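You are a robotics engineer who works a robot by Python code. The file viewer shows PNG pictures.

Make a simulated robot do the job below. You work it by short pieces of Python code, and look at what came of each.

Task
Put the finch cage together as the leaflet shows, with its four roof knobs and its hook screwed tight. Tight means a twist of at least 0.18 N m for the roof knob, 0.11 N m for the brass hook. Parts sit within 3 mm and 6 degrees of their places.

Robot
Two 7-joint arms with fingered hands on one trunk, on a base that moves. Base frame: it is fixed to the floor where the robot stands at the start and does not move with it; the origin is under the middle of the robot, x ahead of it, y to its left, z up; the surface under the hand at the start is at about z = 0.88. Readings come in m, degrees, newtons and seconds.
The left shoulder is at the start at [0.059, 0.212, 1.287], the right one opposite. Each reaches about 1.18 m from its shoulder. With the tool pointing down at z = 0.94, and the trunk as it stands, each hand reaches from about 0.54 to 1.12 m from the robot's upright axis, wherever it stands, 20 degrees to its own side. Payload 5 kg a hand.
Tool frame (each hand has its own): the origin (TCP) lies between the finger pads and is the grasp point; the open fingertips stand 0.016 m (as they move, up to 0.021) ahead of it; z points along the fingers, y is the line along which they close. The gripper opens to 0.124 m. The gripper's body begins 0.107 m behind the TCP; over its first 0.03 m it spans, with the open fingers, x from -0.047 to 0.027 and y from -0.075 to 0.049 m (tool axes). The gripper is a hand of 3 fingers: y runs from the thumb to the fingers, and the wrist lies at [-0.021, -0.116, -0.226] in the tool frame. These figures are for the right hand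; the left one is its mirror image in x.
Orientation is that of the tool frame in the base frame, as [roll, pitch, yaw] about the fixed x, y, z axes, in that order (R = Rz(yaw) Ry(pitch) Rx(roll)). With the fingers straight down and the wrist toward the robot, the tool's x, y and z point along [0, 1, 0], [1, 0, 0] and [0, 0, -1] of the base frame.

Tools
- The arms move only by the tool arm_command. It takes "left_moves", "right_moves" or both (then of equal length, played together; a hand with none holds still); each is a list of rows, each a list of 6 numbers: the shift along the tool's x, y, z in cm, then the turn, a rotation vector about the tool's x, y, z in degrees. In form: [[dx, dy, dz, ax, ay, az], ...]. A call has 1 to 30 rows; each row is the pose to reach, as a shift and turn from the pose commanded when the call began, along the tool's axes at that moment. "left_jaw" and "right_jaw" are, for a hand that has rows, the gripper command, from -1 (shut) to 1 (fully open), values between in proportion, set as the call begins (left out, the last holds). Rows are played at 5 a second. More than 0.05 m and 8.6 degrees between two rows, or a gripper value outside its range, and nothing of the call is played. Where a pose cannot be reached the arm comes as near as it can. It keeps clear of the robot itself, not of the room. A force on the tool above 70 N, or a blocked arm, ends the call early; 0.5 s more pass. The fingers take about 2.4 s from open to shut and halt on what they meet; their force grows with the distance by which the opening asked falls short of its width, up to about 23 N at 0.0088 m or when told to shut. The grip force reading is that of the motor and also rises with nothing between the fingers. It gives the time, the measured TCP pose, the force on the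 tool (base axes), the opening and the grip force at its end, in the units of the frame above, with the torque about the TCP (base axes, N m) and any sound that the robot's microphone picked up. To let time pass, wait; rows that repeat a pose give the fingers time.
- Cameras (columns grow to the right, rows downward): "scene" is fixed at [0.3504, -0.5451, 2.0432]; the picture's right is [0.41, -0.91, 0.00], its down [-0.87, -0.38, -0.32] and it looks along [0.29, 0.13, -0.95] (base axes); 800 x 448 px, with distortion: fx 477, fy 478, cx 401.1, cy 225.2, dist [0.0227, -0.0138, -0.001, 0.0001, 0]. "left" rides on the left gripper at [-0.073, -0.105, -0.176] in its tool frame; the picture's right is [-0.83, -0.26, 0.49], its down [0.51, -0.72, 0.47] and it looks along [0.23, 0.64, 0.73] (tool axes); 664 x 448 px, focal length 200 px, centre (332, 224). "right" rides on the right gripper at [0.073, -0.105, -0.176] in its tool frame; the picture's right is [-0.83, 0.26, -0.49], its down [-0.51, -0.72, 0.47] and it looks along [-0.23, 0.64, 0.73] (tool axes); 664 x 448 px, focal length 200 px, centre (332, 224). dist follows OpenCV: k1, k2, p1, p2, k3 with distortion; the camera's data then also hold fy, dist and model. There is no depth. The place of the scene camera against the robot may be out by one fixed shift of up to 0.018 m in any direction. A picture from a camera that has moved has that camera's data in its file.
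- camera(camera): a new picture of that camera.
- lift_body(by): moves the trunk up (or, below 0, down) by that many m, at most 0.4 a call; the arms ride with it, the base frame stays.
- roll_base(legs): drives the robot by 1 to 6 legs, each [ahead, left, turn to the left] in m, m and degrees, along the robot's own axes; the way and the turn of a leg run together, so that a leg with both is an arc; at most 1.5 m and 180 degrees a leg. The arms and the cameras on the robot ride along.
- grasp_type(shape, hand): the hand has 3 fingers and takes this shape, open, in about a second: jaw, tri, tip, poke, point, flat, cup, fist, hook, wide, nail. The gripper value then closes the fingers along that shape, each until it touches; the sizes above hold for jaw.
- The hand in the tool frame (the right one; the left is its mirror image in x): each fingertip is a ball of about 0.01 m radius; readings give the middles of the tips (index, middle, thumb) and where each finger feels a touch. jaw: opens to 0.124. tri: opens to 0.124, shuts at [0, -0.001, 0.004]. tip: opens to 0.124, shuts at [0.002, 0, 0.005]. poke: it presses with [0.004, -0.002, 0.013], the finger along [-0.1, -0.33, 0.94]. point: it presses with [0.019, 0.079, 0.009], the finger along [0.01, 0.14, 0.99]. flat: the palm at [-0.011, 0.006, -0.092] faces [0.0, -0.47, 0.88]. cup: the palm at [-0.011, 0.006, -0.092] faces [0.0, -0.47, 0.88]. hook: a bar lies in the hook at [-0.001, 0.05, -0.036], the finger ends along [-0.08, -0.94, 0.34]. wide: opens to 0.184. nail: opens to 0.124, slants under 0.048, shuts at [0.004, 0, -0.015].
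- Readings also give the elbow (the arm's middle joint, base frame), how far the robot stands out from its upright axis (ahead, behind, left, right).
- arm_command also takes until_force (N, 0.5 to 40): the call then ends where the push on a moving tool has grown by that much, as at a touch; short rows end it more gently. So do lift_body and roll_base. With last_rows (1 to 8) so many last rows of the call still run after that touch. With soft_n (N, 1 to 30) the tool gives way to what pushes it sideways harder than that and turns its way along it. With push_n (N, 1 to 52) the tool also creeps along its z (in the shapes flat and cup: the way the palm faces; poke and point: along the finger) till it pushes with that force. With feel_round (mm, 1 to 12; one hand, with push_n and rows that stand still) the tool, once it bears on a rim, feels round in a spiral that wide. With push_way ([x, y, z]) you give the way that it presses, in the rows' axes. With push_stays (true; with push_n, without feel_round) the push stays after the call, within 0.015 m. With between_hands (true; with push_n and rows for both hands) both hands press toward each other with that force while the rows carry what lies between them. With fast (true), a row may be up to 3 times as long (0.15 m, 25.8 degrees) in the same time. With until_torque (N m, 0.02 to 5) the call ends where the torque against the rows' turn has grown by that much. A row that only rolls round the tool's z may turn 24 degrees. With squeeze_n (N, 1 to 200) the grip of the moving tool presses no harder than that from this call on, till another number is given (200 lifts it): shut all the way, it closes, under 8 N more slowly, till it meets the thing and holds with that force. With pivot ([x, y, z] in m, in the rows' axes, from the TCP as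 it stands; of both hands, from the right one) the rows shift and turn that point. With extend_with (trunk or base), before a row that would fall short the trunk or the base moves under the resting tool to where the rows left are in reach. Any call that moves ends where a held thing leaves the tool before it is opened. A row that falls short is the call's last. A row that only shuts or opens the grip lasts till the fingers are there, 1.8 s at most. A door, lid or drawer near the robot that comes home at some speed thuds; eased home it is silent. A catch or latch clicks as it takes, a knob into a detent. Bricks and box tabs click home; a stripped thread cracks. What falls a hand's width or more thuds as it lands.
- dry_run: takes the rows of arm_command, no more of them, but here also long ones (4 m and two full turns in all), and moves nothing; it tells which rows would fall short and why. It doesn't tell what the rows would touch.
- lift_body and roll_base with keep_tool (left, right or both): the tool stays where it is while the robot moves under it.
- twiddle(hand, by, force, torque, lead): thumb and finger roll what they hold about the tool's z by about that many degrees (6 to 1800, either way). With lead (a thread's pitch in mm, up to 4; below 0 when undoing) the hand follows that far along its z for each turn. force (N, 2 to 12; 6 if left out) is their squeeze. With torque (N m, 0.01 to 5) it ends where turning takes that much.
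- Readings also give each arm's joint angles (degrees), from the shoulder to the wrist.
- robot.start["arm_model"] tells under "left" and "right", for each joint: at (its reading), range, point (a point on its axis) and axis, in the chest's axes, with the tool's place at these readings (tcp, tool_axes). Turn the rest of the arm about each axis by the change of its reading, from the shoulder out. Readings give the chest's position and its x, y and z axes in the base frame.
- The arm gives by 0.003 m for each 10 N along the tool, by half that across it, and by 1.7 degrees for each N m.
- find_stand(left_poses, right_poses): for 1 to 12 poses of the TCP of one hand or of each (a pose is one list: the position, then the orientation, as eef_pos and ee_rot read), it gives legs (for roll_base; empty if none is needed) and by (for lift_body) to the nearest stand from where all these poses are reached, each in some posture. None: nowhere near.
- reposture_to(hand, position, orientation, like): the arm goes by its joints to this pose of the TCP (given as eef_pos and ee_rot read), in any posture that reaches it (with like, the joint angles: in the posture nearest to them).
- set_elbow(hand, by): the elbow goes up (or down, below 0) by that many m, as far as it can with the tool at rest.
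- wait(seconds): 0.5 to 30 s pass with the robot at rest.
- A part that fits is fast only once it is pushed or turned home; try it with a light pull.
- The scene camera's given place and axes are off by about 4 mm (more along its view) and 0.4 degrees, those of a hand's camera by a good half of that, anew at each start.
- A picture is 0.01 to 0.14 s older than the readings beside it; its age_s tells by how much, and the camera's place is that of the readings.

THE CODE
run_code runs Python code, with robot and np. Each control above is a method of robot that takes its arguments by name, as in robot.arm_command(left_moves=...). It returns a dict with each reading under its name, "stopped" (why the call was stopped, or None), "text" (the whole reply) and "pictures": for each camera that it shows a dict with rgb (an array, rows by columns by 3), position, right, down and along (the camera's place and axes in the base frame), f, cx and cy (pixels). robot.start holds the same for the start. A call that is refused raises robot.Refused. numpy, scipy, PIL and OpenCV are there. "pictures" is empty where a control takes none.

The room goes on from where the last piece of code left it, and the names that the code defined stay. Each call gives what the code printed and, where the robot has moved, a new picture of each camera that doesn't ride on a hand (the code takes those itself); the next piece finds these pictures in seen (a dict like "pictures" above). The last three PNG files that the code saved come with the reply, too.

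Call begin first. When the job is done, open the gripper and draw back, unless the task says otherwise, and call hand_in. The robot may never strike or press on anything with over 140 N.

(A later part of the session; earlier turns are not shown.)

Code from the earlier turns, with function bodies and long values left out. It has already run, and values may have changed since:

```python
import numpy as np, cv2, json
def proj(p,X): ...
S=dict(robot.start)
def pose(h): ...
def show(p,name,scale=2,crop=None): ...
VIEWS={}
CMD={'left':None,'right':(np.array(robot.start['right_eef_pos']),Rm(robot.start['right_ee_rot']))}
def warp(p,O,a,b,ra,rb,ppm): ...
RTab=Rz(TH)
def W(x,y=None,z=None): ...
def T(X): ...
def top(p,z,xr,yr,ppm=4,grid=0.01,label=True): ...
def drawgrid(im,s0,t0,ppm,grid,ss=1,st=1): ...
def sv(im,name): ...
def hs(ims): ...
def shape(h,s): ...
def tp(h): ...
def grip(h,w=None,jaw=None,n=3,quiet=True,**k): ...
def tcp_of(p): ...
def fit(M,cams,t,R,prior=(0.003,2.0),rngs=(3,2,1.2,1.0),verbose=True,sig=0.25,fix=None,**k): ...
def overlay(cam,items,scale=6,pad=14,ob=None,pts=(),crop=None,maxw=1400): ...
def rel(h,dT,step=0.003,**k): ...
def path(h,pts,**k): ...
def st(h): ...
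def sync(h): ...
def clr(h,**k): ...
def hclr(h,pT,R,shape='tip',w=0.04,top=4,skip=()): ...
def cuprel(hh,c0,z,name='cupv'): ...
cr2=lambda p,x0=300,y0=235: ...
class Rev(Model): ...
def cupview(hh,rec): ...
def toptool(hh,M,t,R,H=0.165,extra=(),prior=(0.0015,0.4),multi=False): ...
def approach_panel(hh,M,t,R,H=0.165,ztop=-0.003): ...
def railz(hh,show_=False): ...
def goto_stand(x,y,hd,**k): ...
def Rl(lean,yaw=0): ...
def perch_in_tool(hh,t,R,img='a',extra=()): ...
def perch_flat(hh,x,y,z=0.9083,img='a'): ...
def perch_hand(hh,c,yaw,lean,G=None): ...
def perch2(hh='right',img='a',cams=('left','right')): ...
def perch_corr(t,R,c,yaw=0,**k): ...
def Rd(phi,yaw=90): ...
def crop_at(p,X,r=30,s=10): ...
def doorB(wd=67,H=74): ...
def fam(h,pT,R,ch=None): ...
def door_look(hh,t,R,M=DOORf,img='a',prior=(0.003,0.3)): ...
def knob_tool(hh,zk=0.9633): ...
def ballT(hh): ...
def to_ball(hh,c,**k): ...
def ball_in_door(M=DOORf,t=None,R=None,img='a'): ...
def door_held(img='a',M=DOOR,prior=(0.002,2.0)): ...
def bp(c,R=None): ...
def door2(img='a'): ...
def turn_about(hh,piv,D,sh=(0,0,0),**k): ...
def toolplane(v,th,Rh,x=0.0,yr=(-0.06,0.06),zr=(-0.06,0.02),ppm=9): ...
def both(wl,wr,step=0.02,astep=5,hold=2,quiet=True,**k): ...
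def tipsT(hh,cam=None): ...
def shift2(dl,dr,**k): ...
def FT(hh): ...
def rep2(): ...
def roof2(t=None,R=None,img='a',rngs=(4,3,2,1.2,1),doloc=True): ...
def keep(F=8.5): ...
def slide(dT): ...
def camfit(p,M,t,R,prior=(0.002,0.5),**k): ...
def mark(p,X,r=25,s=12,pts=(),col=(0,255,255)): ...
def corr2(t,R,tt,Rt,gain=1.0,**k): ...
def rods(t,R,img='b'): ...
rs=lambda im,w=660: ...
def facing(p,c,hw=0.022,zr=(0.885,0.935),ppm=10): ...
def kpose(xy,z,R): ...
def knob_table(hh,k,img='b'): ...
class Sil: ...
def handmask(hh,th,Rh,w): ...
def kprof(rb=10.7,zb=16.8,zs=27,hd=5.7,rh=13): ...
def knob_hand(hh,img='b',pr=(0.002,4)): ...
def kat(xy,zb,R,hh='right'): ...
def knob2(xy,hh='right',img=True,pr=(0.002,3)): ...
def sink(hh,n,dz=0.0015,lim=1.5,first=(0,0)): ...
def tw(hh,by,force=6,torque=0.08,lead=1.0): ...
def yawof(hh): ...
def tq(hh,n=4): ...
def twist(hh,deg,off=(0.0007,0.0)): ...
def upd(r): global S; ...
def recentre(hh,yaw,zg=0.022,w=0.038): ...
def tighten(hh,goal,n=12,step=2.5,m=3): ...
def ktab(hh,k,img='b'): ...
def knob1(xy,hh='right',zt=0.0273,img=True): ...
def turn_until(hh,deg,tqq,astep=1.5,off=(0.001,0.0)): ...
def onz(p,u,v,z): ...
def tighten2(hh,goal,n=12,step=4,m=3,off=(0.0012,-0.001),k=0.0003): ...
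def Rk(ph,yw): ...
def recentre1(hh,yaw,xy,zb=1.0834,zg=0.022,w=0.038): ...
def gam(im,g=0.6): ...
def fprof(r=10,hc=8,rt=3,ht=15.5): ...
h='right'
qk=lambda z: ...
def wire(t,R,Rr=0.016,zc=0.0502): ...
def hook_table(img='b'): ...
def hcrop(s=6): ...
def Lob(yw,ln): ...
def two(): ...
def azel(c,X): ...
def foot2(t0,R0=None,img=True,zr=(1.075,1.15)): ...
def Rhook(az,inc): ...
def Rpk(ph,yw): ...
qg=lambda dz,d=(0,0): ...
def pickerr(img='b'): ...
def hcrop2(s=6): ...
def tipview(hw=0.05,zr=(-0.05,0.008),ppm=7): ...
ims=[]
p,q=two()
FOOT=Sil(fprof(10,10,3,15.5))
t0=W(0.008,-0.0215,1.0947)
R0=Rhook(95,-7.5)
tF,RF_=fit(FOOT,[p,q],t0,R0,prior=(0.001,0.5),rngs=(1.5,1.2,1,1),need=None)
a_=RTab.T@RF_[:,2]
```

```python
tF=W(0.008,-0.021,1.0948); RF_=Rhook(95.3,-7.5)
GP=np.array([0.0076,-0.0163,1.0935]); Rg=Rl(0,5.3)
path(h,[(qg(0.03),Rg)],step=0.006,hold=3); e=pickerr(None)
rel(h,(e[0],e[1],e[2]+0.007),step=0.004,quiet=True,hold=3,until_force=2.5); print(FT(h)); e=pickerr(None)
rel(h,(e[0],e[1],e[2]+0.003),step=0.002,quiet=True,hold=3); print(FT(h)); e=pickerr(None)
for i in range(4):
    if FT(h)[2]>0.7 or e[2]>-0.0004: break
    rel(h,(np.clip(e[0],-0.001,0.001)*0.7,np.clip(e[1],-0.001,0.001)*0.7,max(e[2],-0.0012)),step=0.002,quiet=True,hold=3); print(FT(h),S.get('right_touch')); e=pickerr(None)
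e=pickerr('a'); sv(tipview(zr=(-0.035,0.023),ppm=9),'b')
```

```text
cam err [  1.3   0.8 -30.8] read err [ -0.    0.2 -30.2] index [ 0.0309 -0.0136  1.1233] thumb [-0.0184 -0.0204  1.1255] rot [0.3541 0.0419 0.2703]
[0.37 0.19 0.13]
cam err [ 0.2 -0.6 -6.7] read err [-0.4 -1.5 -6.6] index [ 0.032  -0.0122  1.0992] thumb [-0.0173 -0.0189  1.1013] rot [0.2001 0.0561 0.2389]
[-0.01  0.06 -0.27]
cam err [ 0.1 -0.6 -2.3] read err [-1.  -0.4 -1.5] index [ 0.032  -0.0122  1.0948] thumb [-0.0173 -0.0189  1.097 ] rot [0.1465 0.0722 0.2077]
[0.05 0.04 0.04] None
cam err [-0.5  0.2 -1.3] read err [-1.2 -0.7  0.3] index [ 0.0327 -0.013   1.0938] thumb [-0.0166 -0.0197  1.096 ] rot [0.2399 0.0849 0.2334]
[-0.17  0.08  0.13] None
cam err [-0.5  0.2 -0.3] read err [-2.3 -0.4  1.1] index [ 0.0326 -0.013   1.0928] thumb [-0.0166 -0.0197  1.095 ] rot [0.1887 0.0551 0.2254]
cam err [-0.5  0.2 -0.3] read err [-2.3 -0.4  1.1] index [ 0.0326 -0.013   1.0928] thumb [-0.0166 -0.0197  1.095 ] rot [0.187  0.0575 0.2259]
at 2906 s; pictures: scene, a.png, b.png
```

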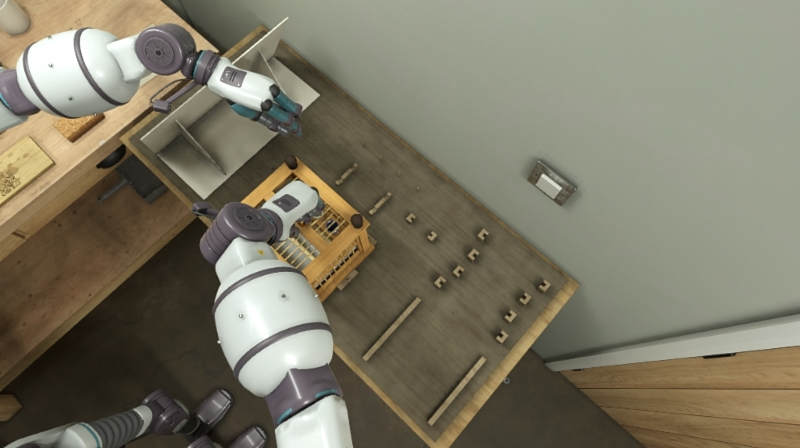

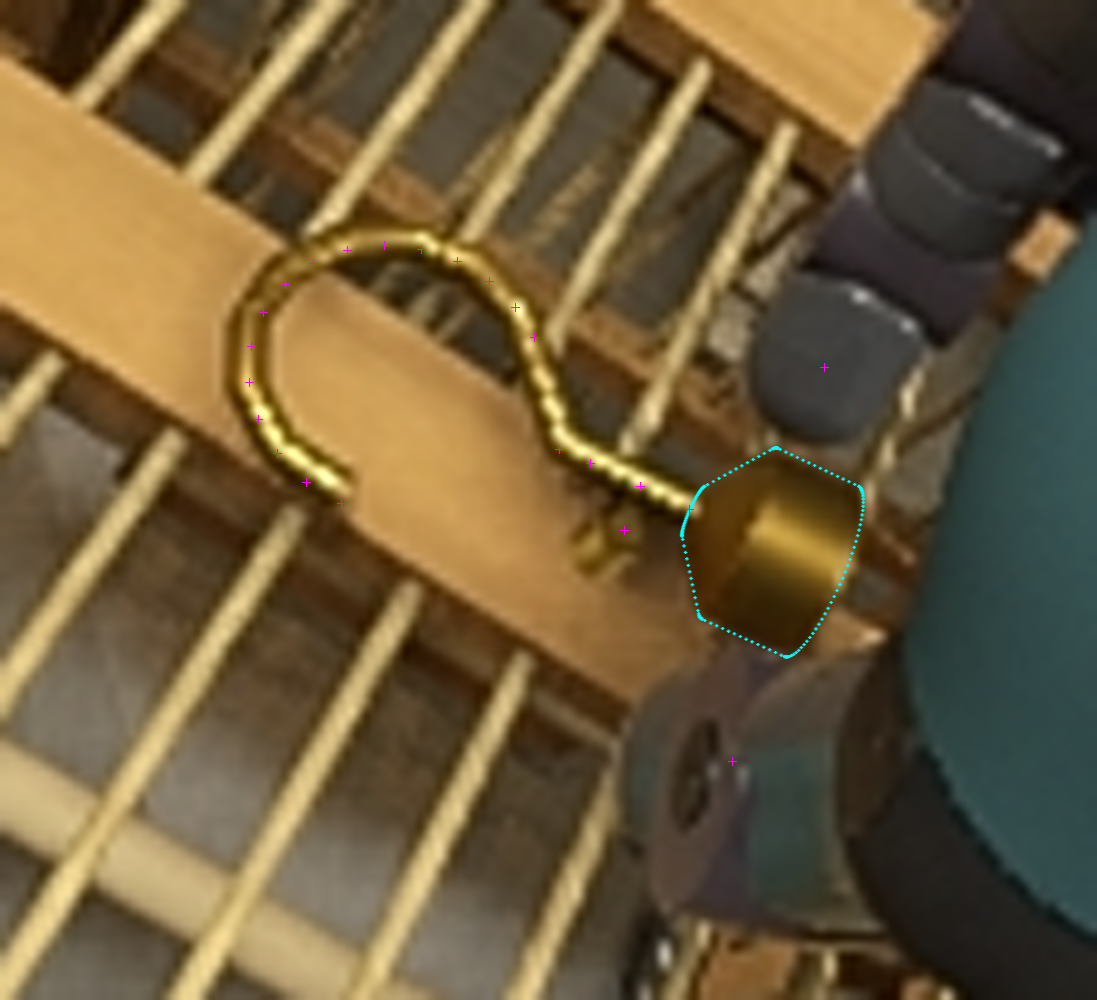

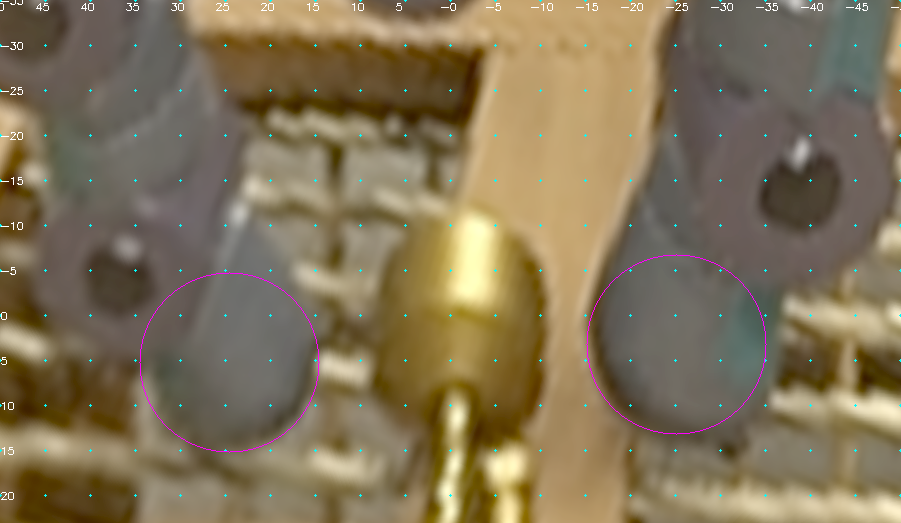

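```python
rel(h,(-0.0005,0.0003,-0.0007),quiet=True,hold=3); print(FT(h)); e=pickerr(None)
r=grip(h,jaw=-1,n=8,squeeze_n=6); print(S.get('right_touch'),S['right_gripper_width'],S['right_grip_force'],S['right_fingertips'],FT(h))
ims=[tipview(0.035,(-0.025,0.035),7)]; im2=[hcrop2(7)]
upd(robot.wait(seconds=2)); print(S.get('right_touch'),S['right_gripper_width'],S['right_grip_force'],FT(h))
r=rel(h,(0,0,0.003),step=0.0015,quiet=True,hold=3); print(tp(h),FT(h),S.get('right_touch'),S['right_gripper_width'],S['right_grip_force'],S['right_fingertips'])
ims.append(tipview(0.035,(-0.025,0.035),7)); im2.append(hcrop2(7))
sv(hs(ims),'b'); sv(gam(hs(im2),0.7),'a')
```

```text
[-0.55 -0.11 -0.13]
cam err [-0.5  0.1  0.7] read err [-1.1  0.3  1. ] index [ 0.0326 -0.0129  1.0918] thumb [-0.0166 -0.0196  1.094 ] rot [0.1838 0.0699 0.217 ]
[[0.0049, 0.0033, 0.0054], None, [0.0036, -0.0103, 0.002]] 0.0042 5.8 [[0.0031, 0.0085, 0.0052], [-0.0138, -0.0033, -0.0702], [-0.0023, -0.0114, 0.0019]] [ 1.13 -2.34  4.  ]
None 0.0001 6.2 [1.72 0.71 5.04]
   !! stopped in row 1 (right hand) the held thing left the tool; the commanded pose is now the measured one
t=2912.3 stop=stopped in row 1 (right hand): the held thing left the tool; the commanded pose is now the measured one pos=[0.5516, -0.2166, 1.0983] rot=[-179.9, 0.0, 76.9] F=[0.2, 0.1, 0.2] T=[-0.02, 0.05, 0.0] w=0.0001 gf=5.8
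   > right joints allow a turn about the tool's z of: [110.0, -220.0]
   > stopped in row 1 (right hand): the held thing left the tool; the commanded pose is now the measured one
   err [-0.3  1.8 -2. ] [0.02 0.1  0.08]
[ 0.0079 -0.0153  1.0983] [0.16 0.16 0.2 ] None 0.0001 5.8 [[0.0048, 0.0033, 0.0052], [-0.0132, -0.0031, -0.0709], [-0.0018, -0.0077, 0.0029]]
at 2912 s; pictures: scene, b.png, a.png
```

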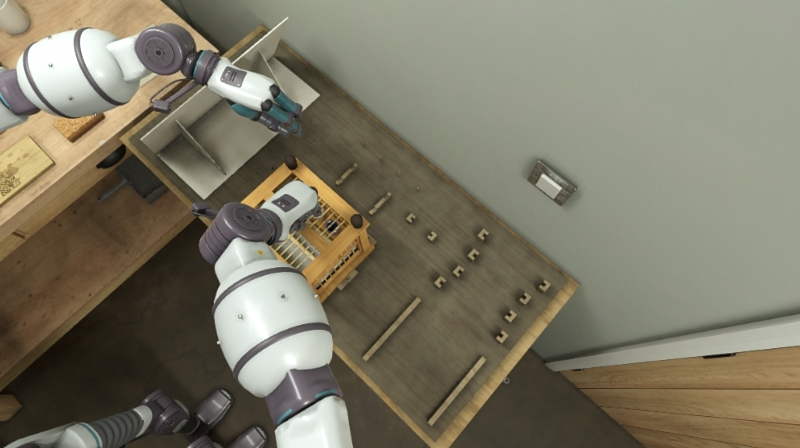

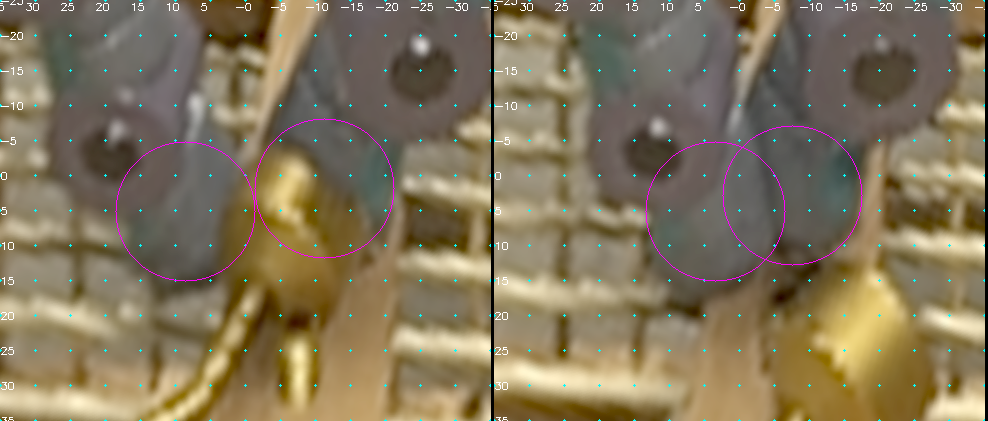

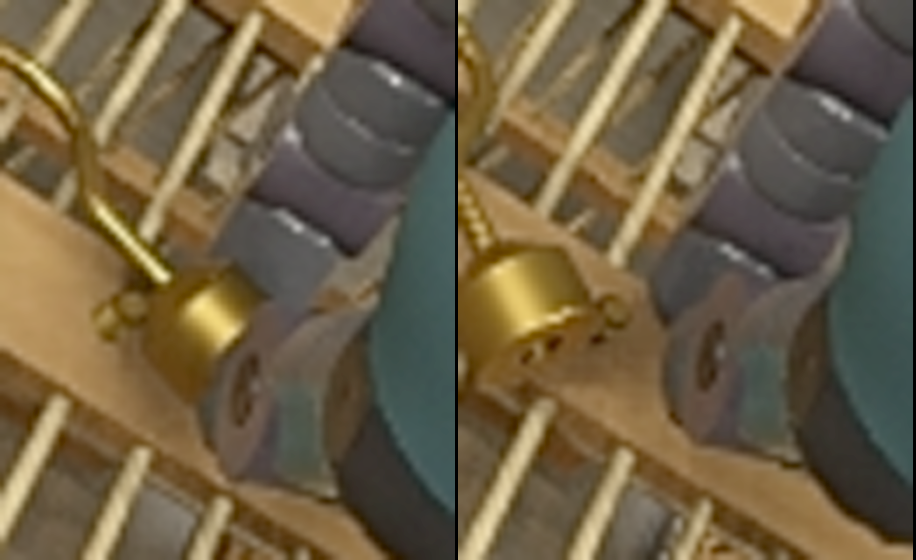

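```python
sync(h); rel(h,(0,0,0.055),step=0.008,quiet=True)
grip(h,0.03,n=5,squeeze_n=200)
path(h,[((0.04,0.0,1.17),Rl(0,10))],step=0.01,astep=3,hold=3)
p,q=two()
sv(hs([gam(top(c_,1.088,(-0.04,0.08),(-0.03,0.09),ppm=6),0.8) for c_ in (p,q)]),'b')
a,_=crop_at(p,(0.01,0.03,1.09),45,8); b,_=crop_at(q,(0.01,0.03,1.09),45,8); sv(hs([a,b]),'a')
```

```text
at 2918 s; pictures: scene, b.png, a.png
```

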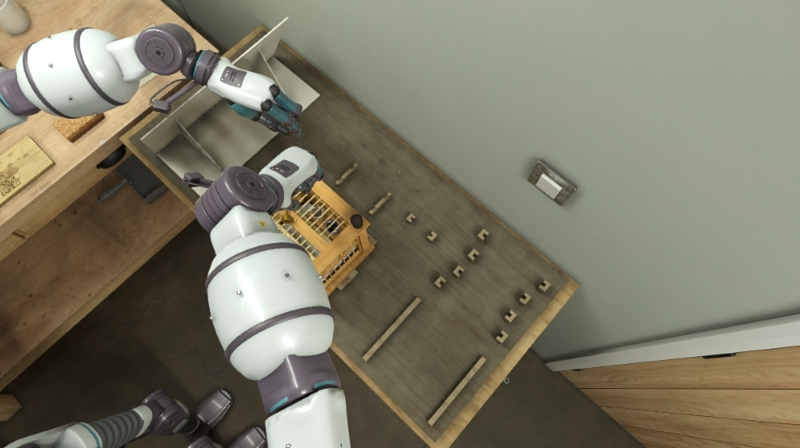

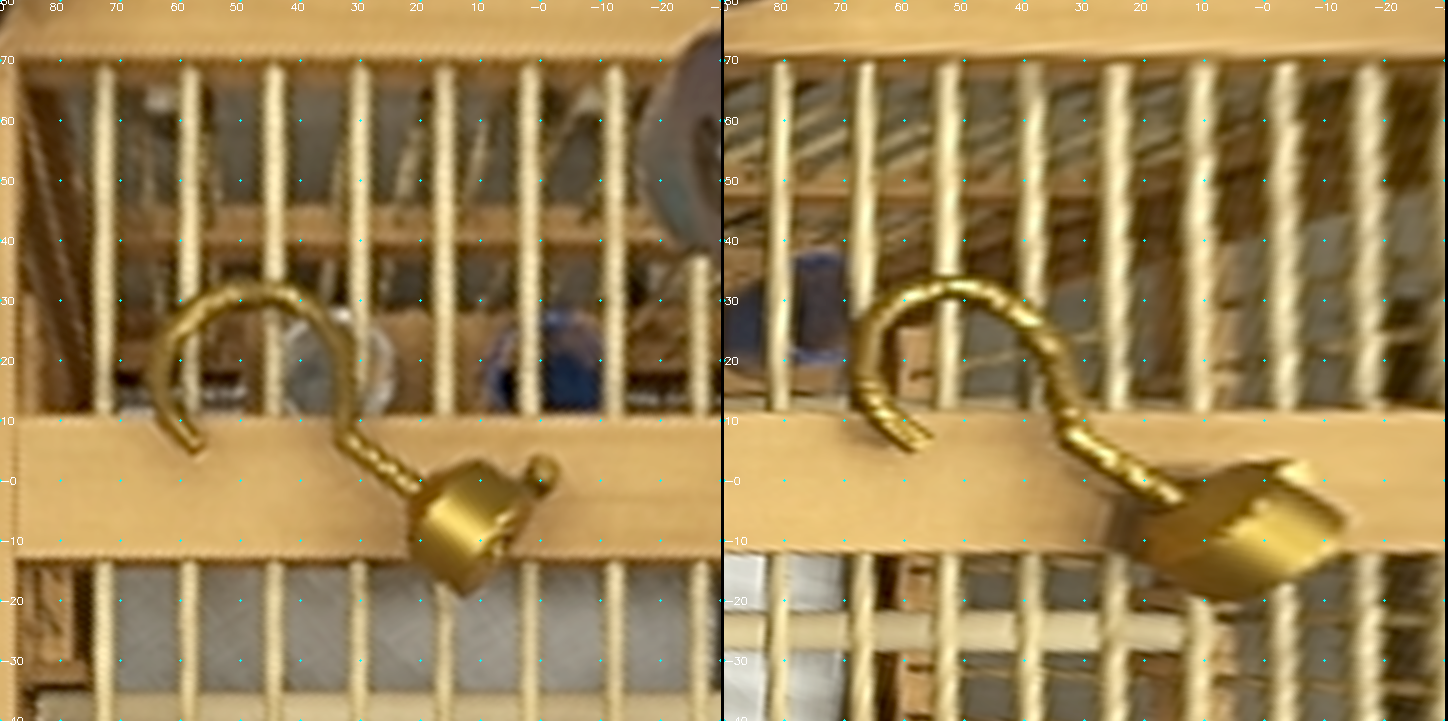

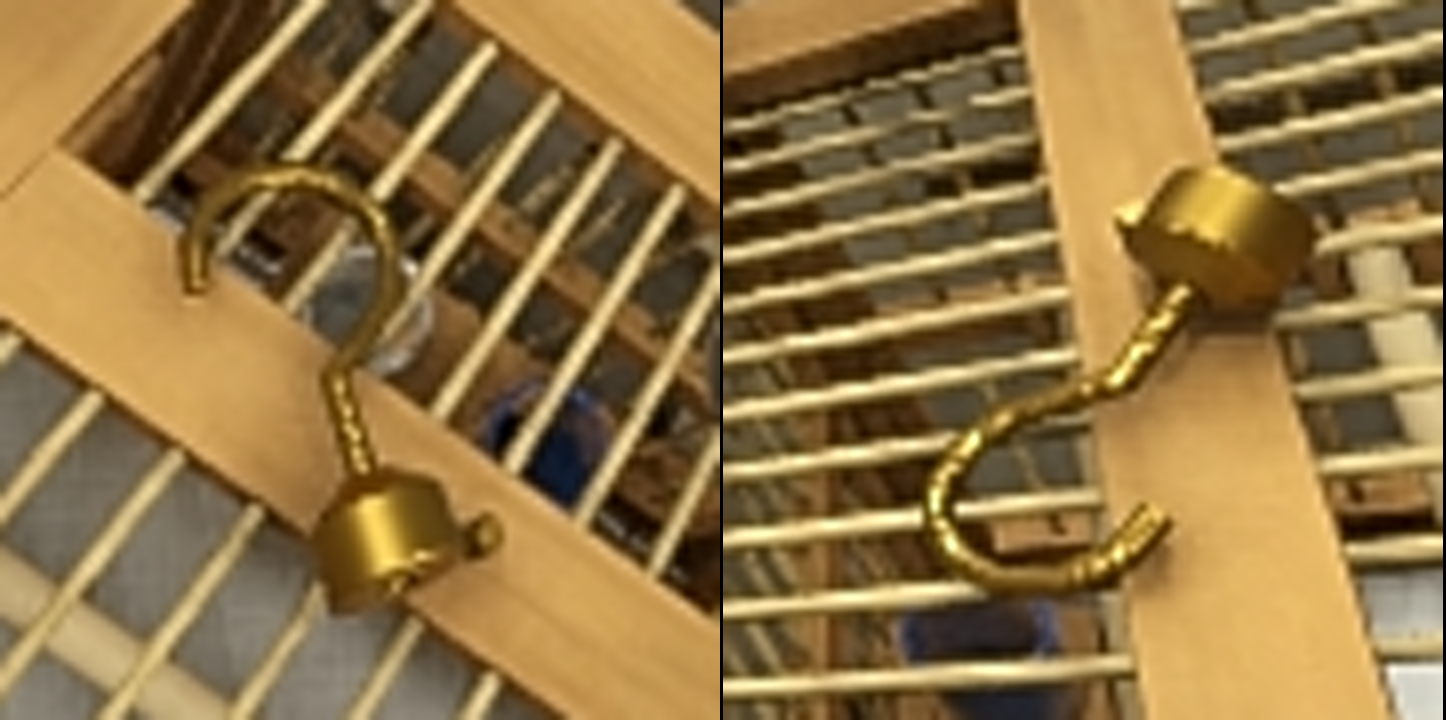

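```python
shape(h,'nail'); grip(h,0.007,n=10); print(S['right_fingertips'],S['right_gripper_width'])
NK=np.array([0.0045,-0.0005,-0.0045])    # middle between the nail edges, tool frame
NP=np.array([0.0340,0.0482,1.080]); Rg=Rl(-2,8)
print((RTab.T@Rg)[:,2])
qn=lambda dz:T(W(NP+[0,0,dz])-Rg@NK)
print(hclr('left',tp('left'),pose('left')[1],'tip',0.012))
path('left',[((0.14,0.17,1.19),Lob(-65,22))],step=0.02,astep=4); clr('left')
def nailerr(img='a'):
    p,q=two(); th,Rh=tcp_of(p); ft=np.array(S['right_fingertips'])
    e=NP-T(th+Rh@NK); print('cam err',(e*1000).round(1),'read err',((NP-T(pose(h)[0]+pose(h)[1]@NK))*1000).round(1),FT(h))
    if img:
        ims=[]
        for c_ in (p,q):
            a,(u0,v0)=crop_at(c_,(0.025,0.045,1.09),36,10); a=gam(a,0.75).copy()
            for X,col in ((W(NP+[0,0,0.002]),(0,255,255)),(th+Rh@NK,(255,0,255))):
                u,v=proj(c_,X[None])[0]; cv2.drawMarker(a,(int((u-u0)*10),int((v-v0)*10)),col,cv2.MARKER_CROSS,12,1)
            ims.append(a)
        sv(hs(ims),img)
    return e
path(h,[(qn(0.045),Rg),(qn(0.02),Rg)],step=0.006,astep=3,hold=3); e=nailerr()
```

```text
[[0.0062, 0.0145, -0.0139], [-0.0124, -0.0041, -0.0555], [0.0022, -0.0138, -0.0175]] 0.0069
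[ 0.0346  0.0049 -0.9994]
[(0.0436, 'thumb', 'knobFL'), (0.062, 'index', 'knobFL'), (0.0689, 'thumb', 'rodFL'), (0.0757, 'thumb', 'roof')]
  clear left [(0.113, 'wrist', 'leaflet'), (0.115, 'fore', 'leaflet'), (0.129, 'palm', 'leaflet')] camself 0.045
cam err [ -0.4   1.5 -21.1] read err [ -0.6   0.2 -21.6] [ 0.02  0.05 -0.14]
at 2929 s; pictures: scene, a.png
```

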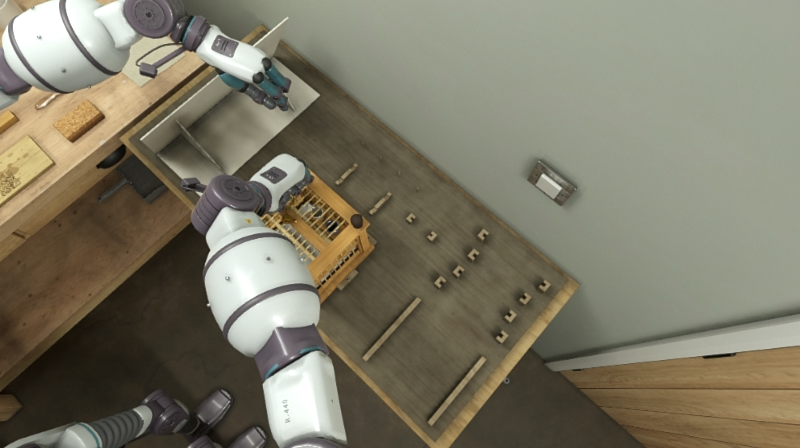

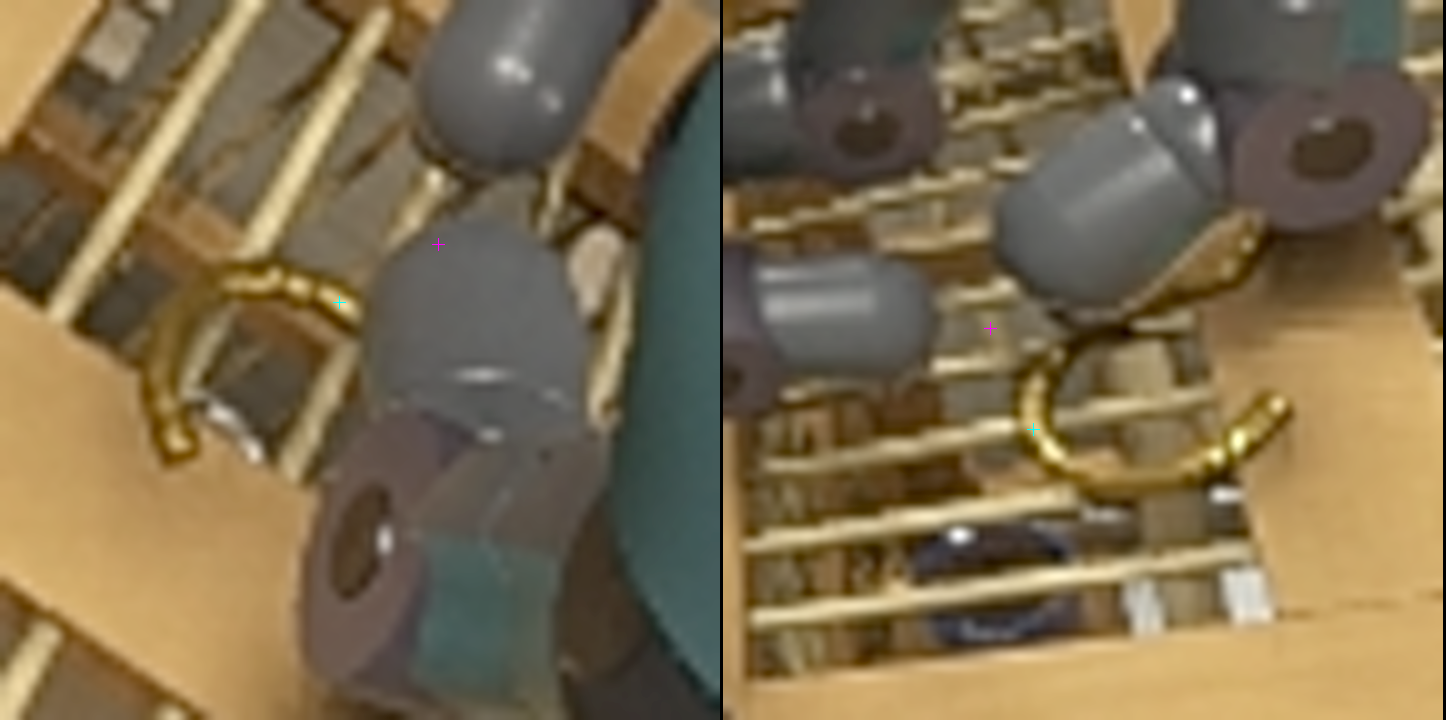

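```python
NP=np.array([0.0338,0.0495,1.080]); e=nailerr(None)
rel(h,(e[0],e[1],e[2]+0.007),step=0.003,quiet=True,hold=3,until_force=2.5); e=nailerr(None)
for i in range(8):
    if FT(h)[2]>0.8 or e[2]>0.0015: break
    rel(h,(np.clip(e[0],-0.001,0.001)*0.7,np.clip(e[1],-0.001,0.001)*0.7,-0.0013),step=0.002,quiet=True,hold=3); e=nailerr(None)
e=nailerr(); print(S.get('right_touch'),S['right_ft_torque'],S['right_fingertips'])
```

```text
cam err [ -0.6   2.8 -21.1] read err [ -0.8   1.5 -21.6] [ 0.02  0.05 -0.14]
cam err [-0.1 -0.1 -7.6] read err [-1.4 -0.2 -6.6] [ 0.28 -0.27  0.08]
cam err [-0.2 -0.  -6.3] read err [-0.8  0.2 -5.2] [-0.21  0.07 -0.13]
cam err [-0.1 -0.1 -4.3] read err [ 0.3 -1.2 -3.8] [-0.11  0.18 -0.02]
cam err [-0.1 -0.1 -3.3] read err [-0.4 -0.4 -1.9] [ 0.08 -0.07  0.27]
cam err [-0.  -0.3 -2.5] read err [ 0.2 -1.9 -2.1] [-0.14  0.51  0.35]
cam err [ 0.9  0.3 -1.7] read err [0.3 0.3 0.4] [-0.27  0.73  0.93]
cam err [ 0.9  0.3 -1.7] read err [0.3 0.3 0.4] [-0.27  0.73  0.93]
None [0.02, 0.01, -0.02] [[0.0062, 0.0145, -0.0139], [-0.0124, -0.0041, -0.0555], [0.0022, -0.0138, -0.0175]]
at 2935 s; pictures: scene, a.png
```

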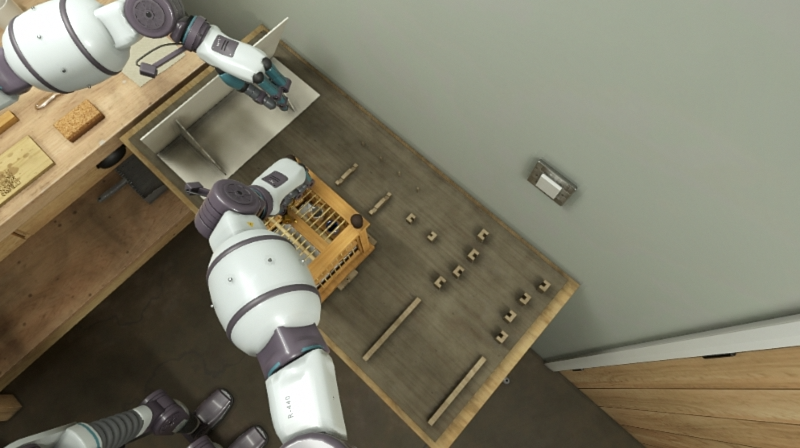

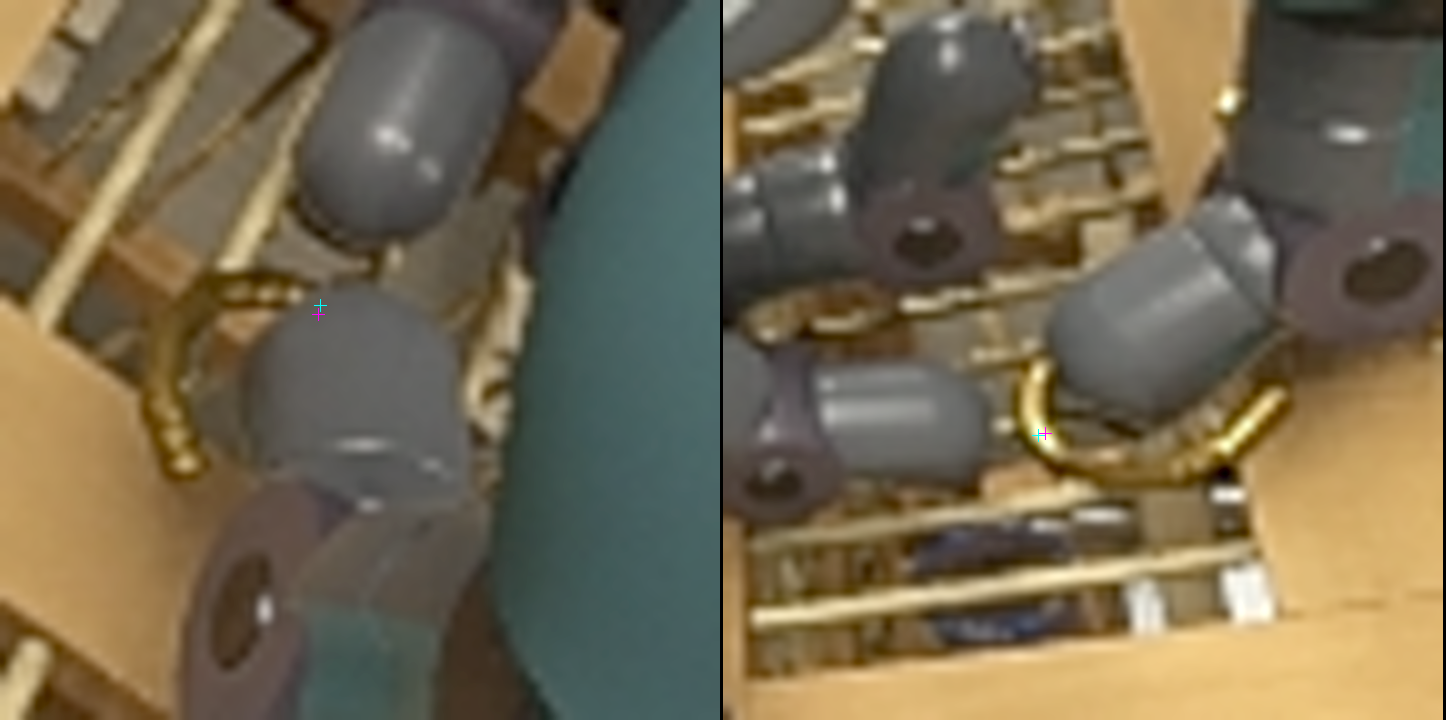

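```python
r=grip(h,0.007,n=8,push_n=3) if False else upd(robot.arm_command(right_moves=[[0,0,0,0,0,0]]*8,push_n=3)); CMD[h]=None
e=nailerr(None); print(S['right_fingertips'],S.get('right_touch'))
r=upd(robot.arm_command(right_moves=[[0,0,0,0,0,0]]*6,right_jaw=-1,squeeze_n=5,push_n=3)); CMD[h]=None
print(r['stopped'],S['right_fingertips'],S.get('right_touch'),S['right_gripper_width'],S['right_grip_force'])
e=nailerr()
```

```text
cam err [ 0.6  0.8 -0.9] read err [0.9 0.5 0.2] [-0.84  0.02  2.43]
[[0.0062, 0.0145, -0.0139], [-0.0124, -0.0041, -0.0555], [0.0022, -0.0138, -0.0175]] None
None [[0.0069, 0.006, -0.0153], [-0.0113, -0.0042, -0.0686], [0.0032, -0.0081, -0.0179]] [None, None, [0.0038, -0.0026, -0.0119]] 0.0 4.6
cam err [0.1 0.2 1.2] read err [-0.3 -0.6  0.9] [0.61 0.73 1.41]
at 2939 s; pictures: scene, a.png
```

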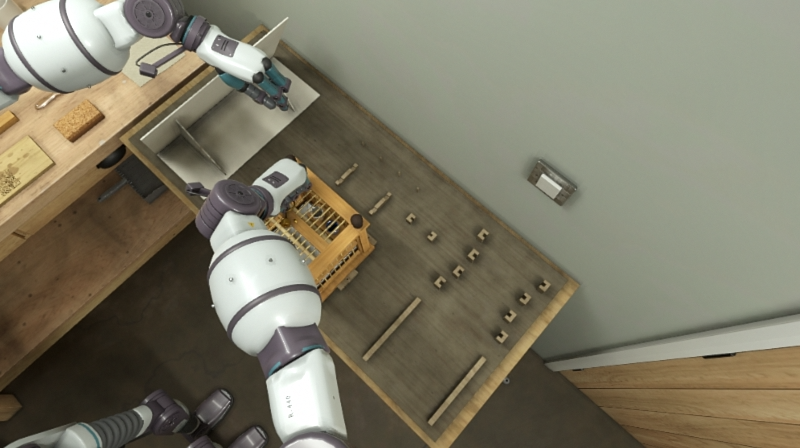

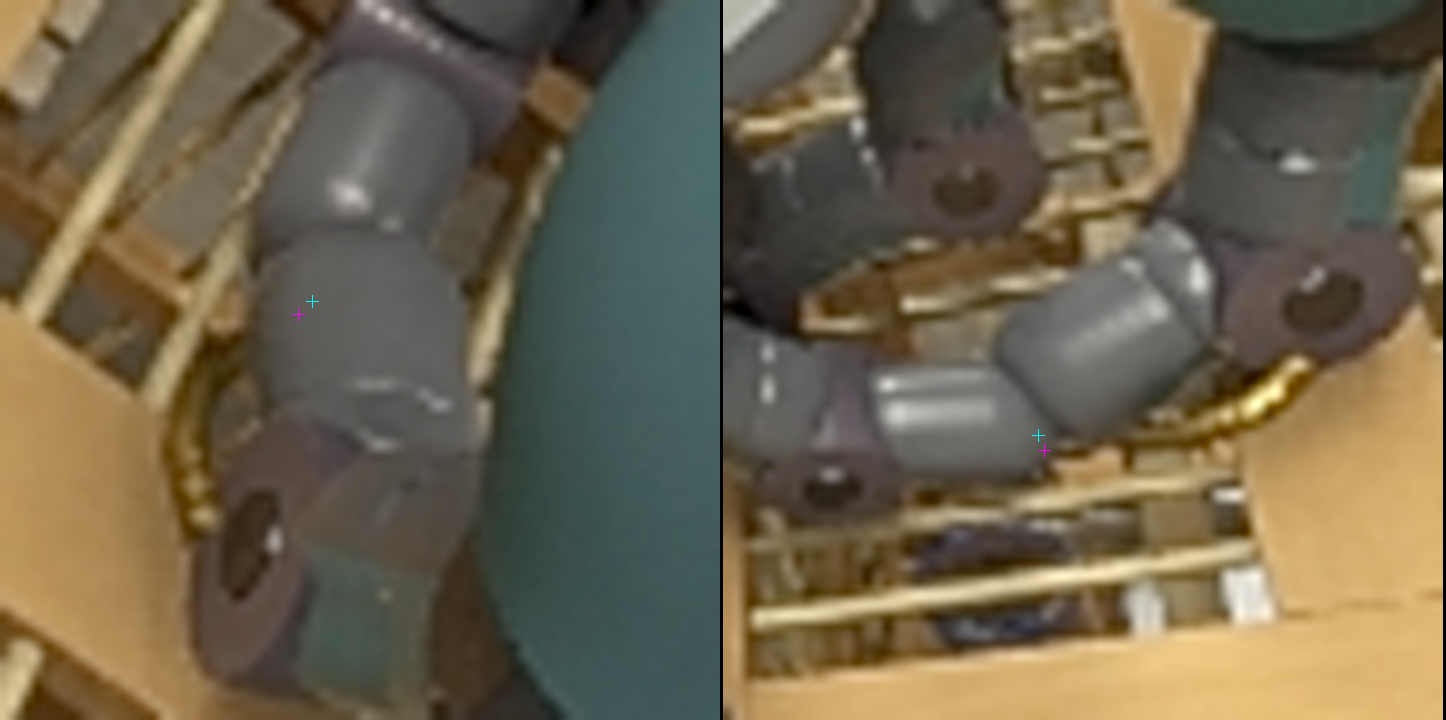

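```python
def both_crop(X=(0.02,0.04,1.095),r=40,s=6):
    p,q=two(); return hs([gam(crop_at(c_,X,r,s)[0],0.75) for c_ in (p,q)])
sync(h); ims=[]
for dz in (0.004,0.006):
    r=rel(h,(0,0,dz),step=0.002,quiet=True,hold=3); print(tp(h),FT(h),S.get('right_touch'),S['right_grip_force'],S['right_fingertips']); ims.append(both_crop())
    if r['stopped']: break
sv(np.vstack(ims),'a')
```

```text
[0.0371 0.045  1.0759] [-0.04 -0.12  0.04] None 5.3 [[0.0069, 0.006, -0.0153], [-0.0119, -0.0034, -0.0686], [0.0032, -0.0081, -0.0179]]
[0.0348 0.0456 1.0811] [-0.09  0.   -0.26] None 5.0 [[0.0069, 0.006, -0.0153], [-0.0119, -0.0034, -0.0686], [0.0032, -0.0081, -0.0179]]
at 2941 s; pictures: scene, a.png
```

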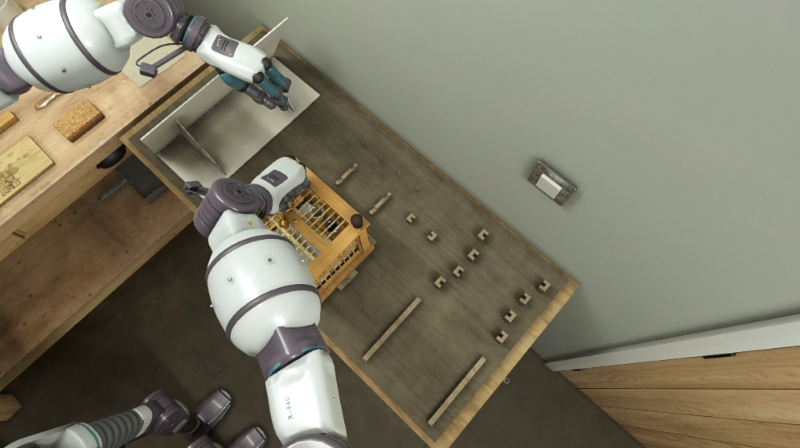

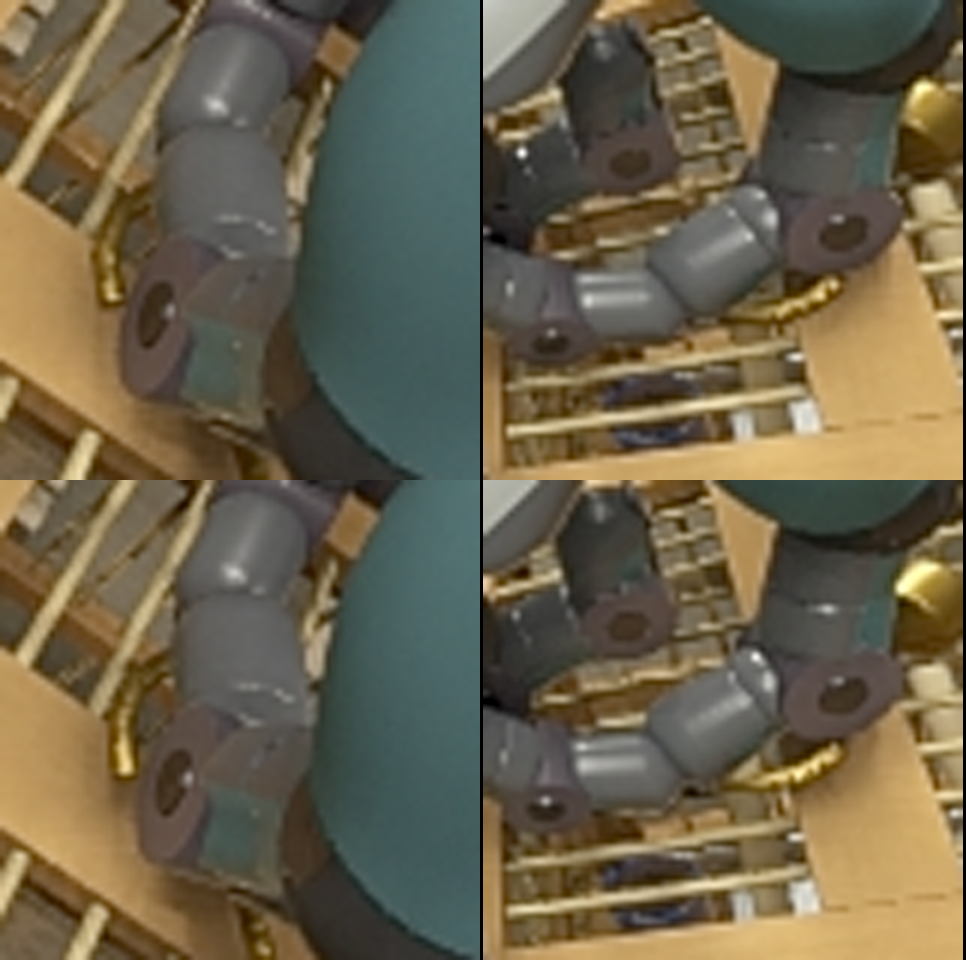

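```python
rel(h,(0,0,0.05),step=0.008,quiet=True)
grip(h,0.012,n=4,squeeze_n=200)
path(h,[((0.045,0.01,1.16),Rl(0,10))],step=0.01,astep=3,hold=3)
p,q=two()
sv(hs([gam(top(c_,1.086,(-0.06,0.06),(-0.03,0.09),ppm=6),0.8) for c_ in (p,q)]),'b')
a,_=crop_at(p,(0.0,0.03,1.09),45,8); b,_=crop_at(q,(0.0,0.03,1.09),45,8); sv(hs([a,b]),'a')
```

```text
at 2948 s; pictures: scene, b.png, a.png
```

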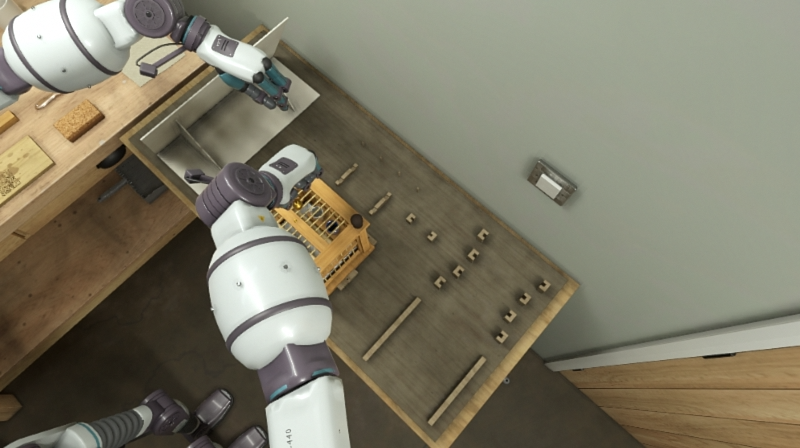

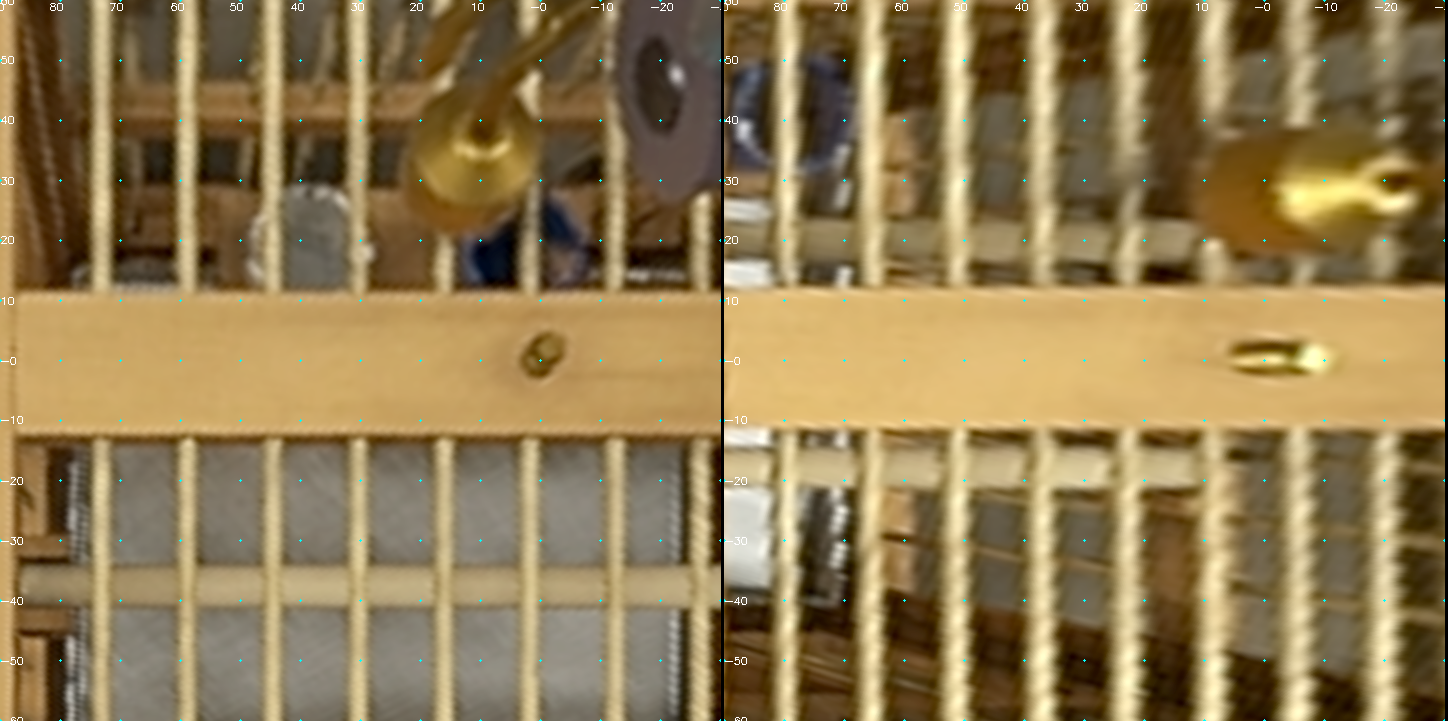

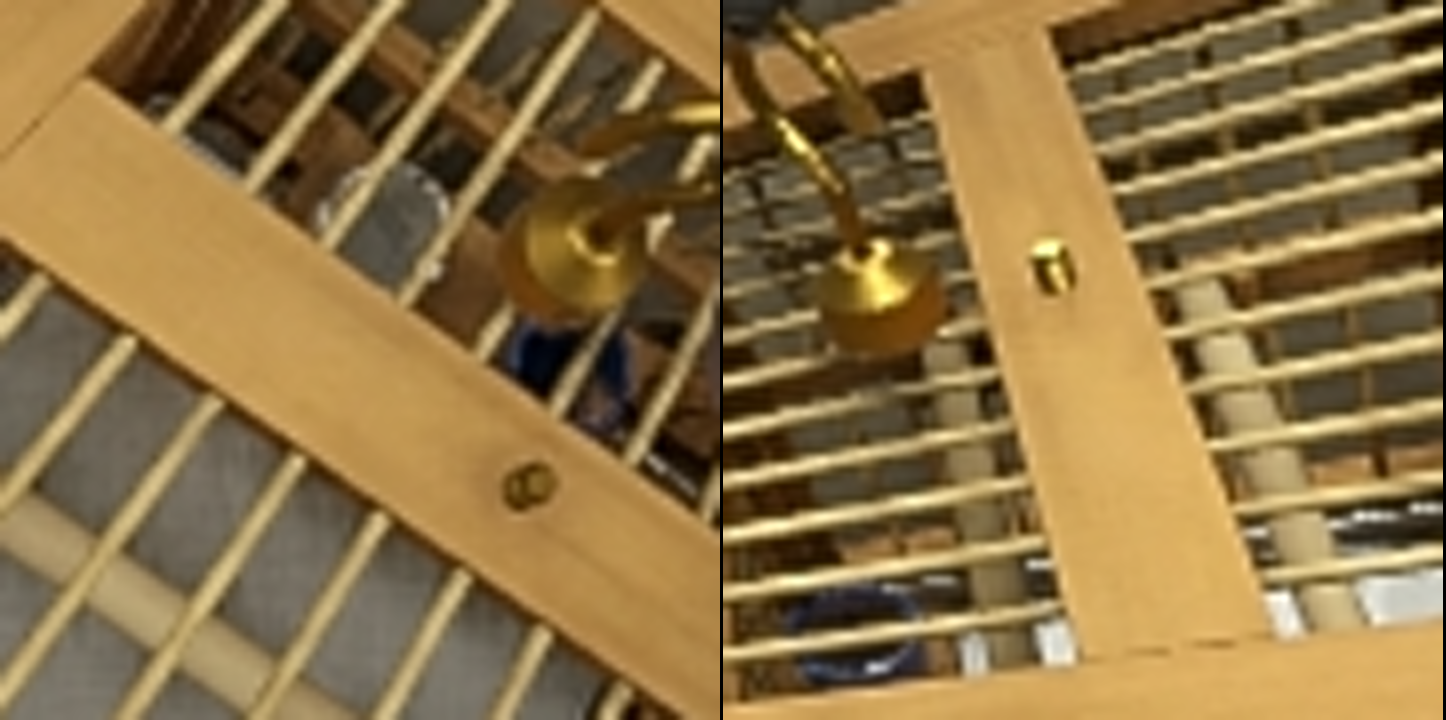

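```python
print(S['right_fingertips'],S.get('right_touch'),S['right_gripper_width'])
p,q=VIEWS['kp'],VIEWS['kq']
a,_=crop_at(p,(0.04,0.012,1.15),42,9); b,_=crop_at(q,(0.04,0.012,1.145),42,9); sv(hs([gam(a,0.7),gam(b,0.7)]),'a')
sv(tipview(0.045,(-0.04,0.07),8),'b'); print(azel(q,(0.04,0.012,1.16)))
```

```text
[[0.0049, 0.0156, -0.0144], [-0.013, -0.0047, -0.0567], [0.0031, -0.0177, -0.0156]] [None, None, [0.0056, -0.0157, -0.0059]] 0.0123
(np.float64(-82.3), np.float64(29.5), np.float64(0.318))
at 2948 s; pictures: a.png, b.png
```

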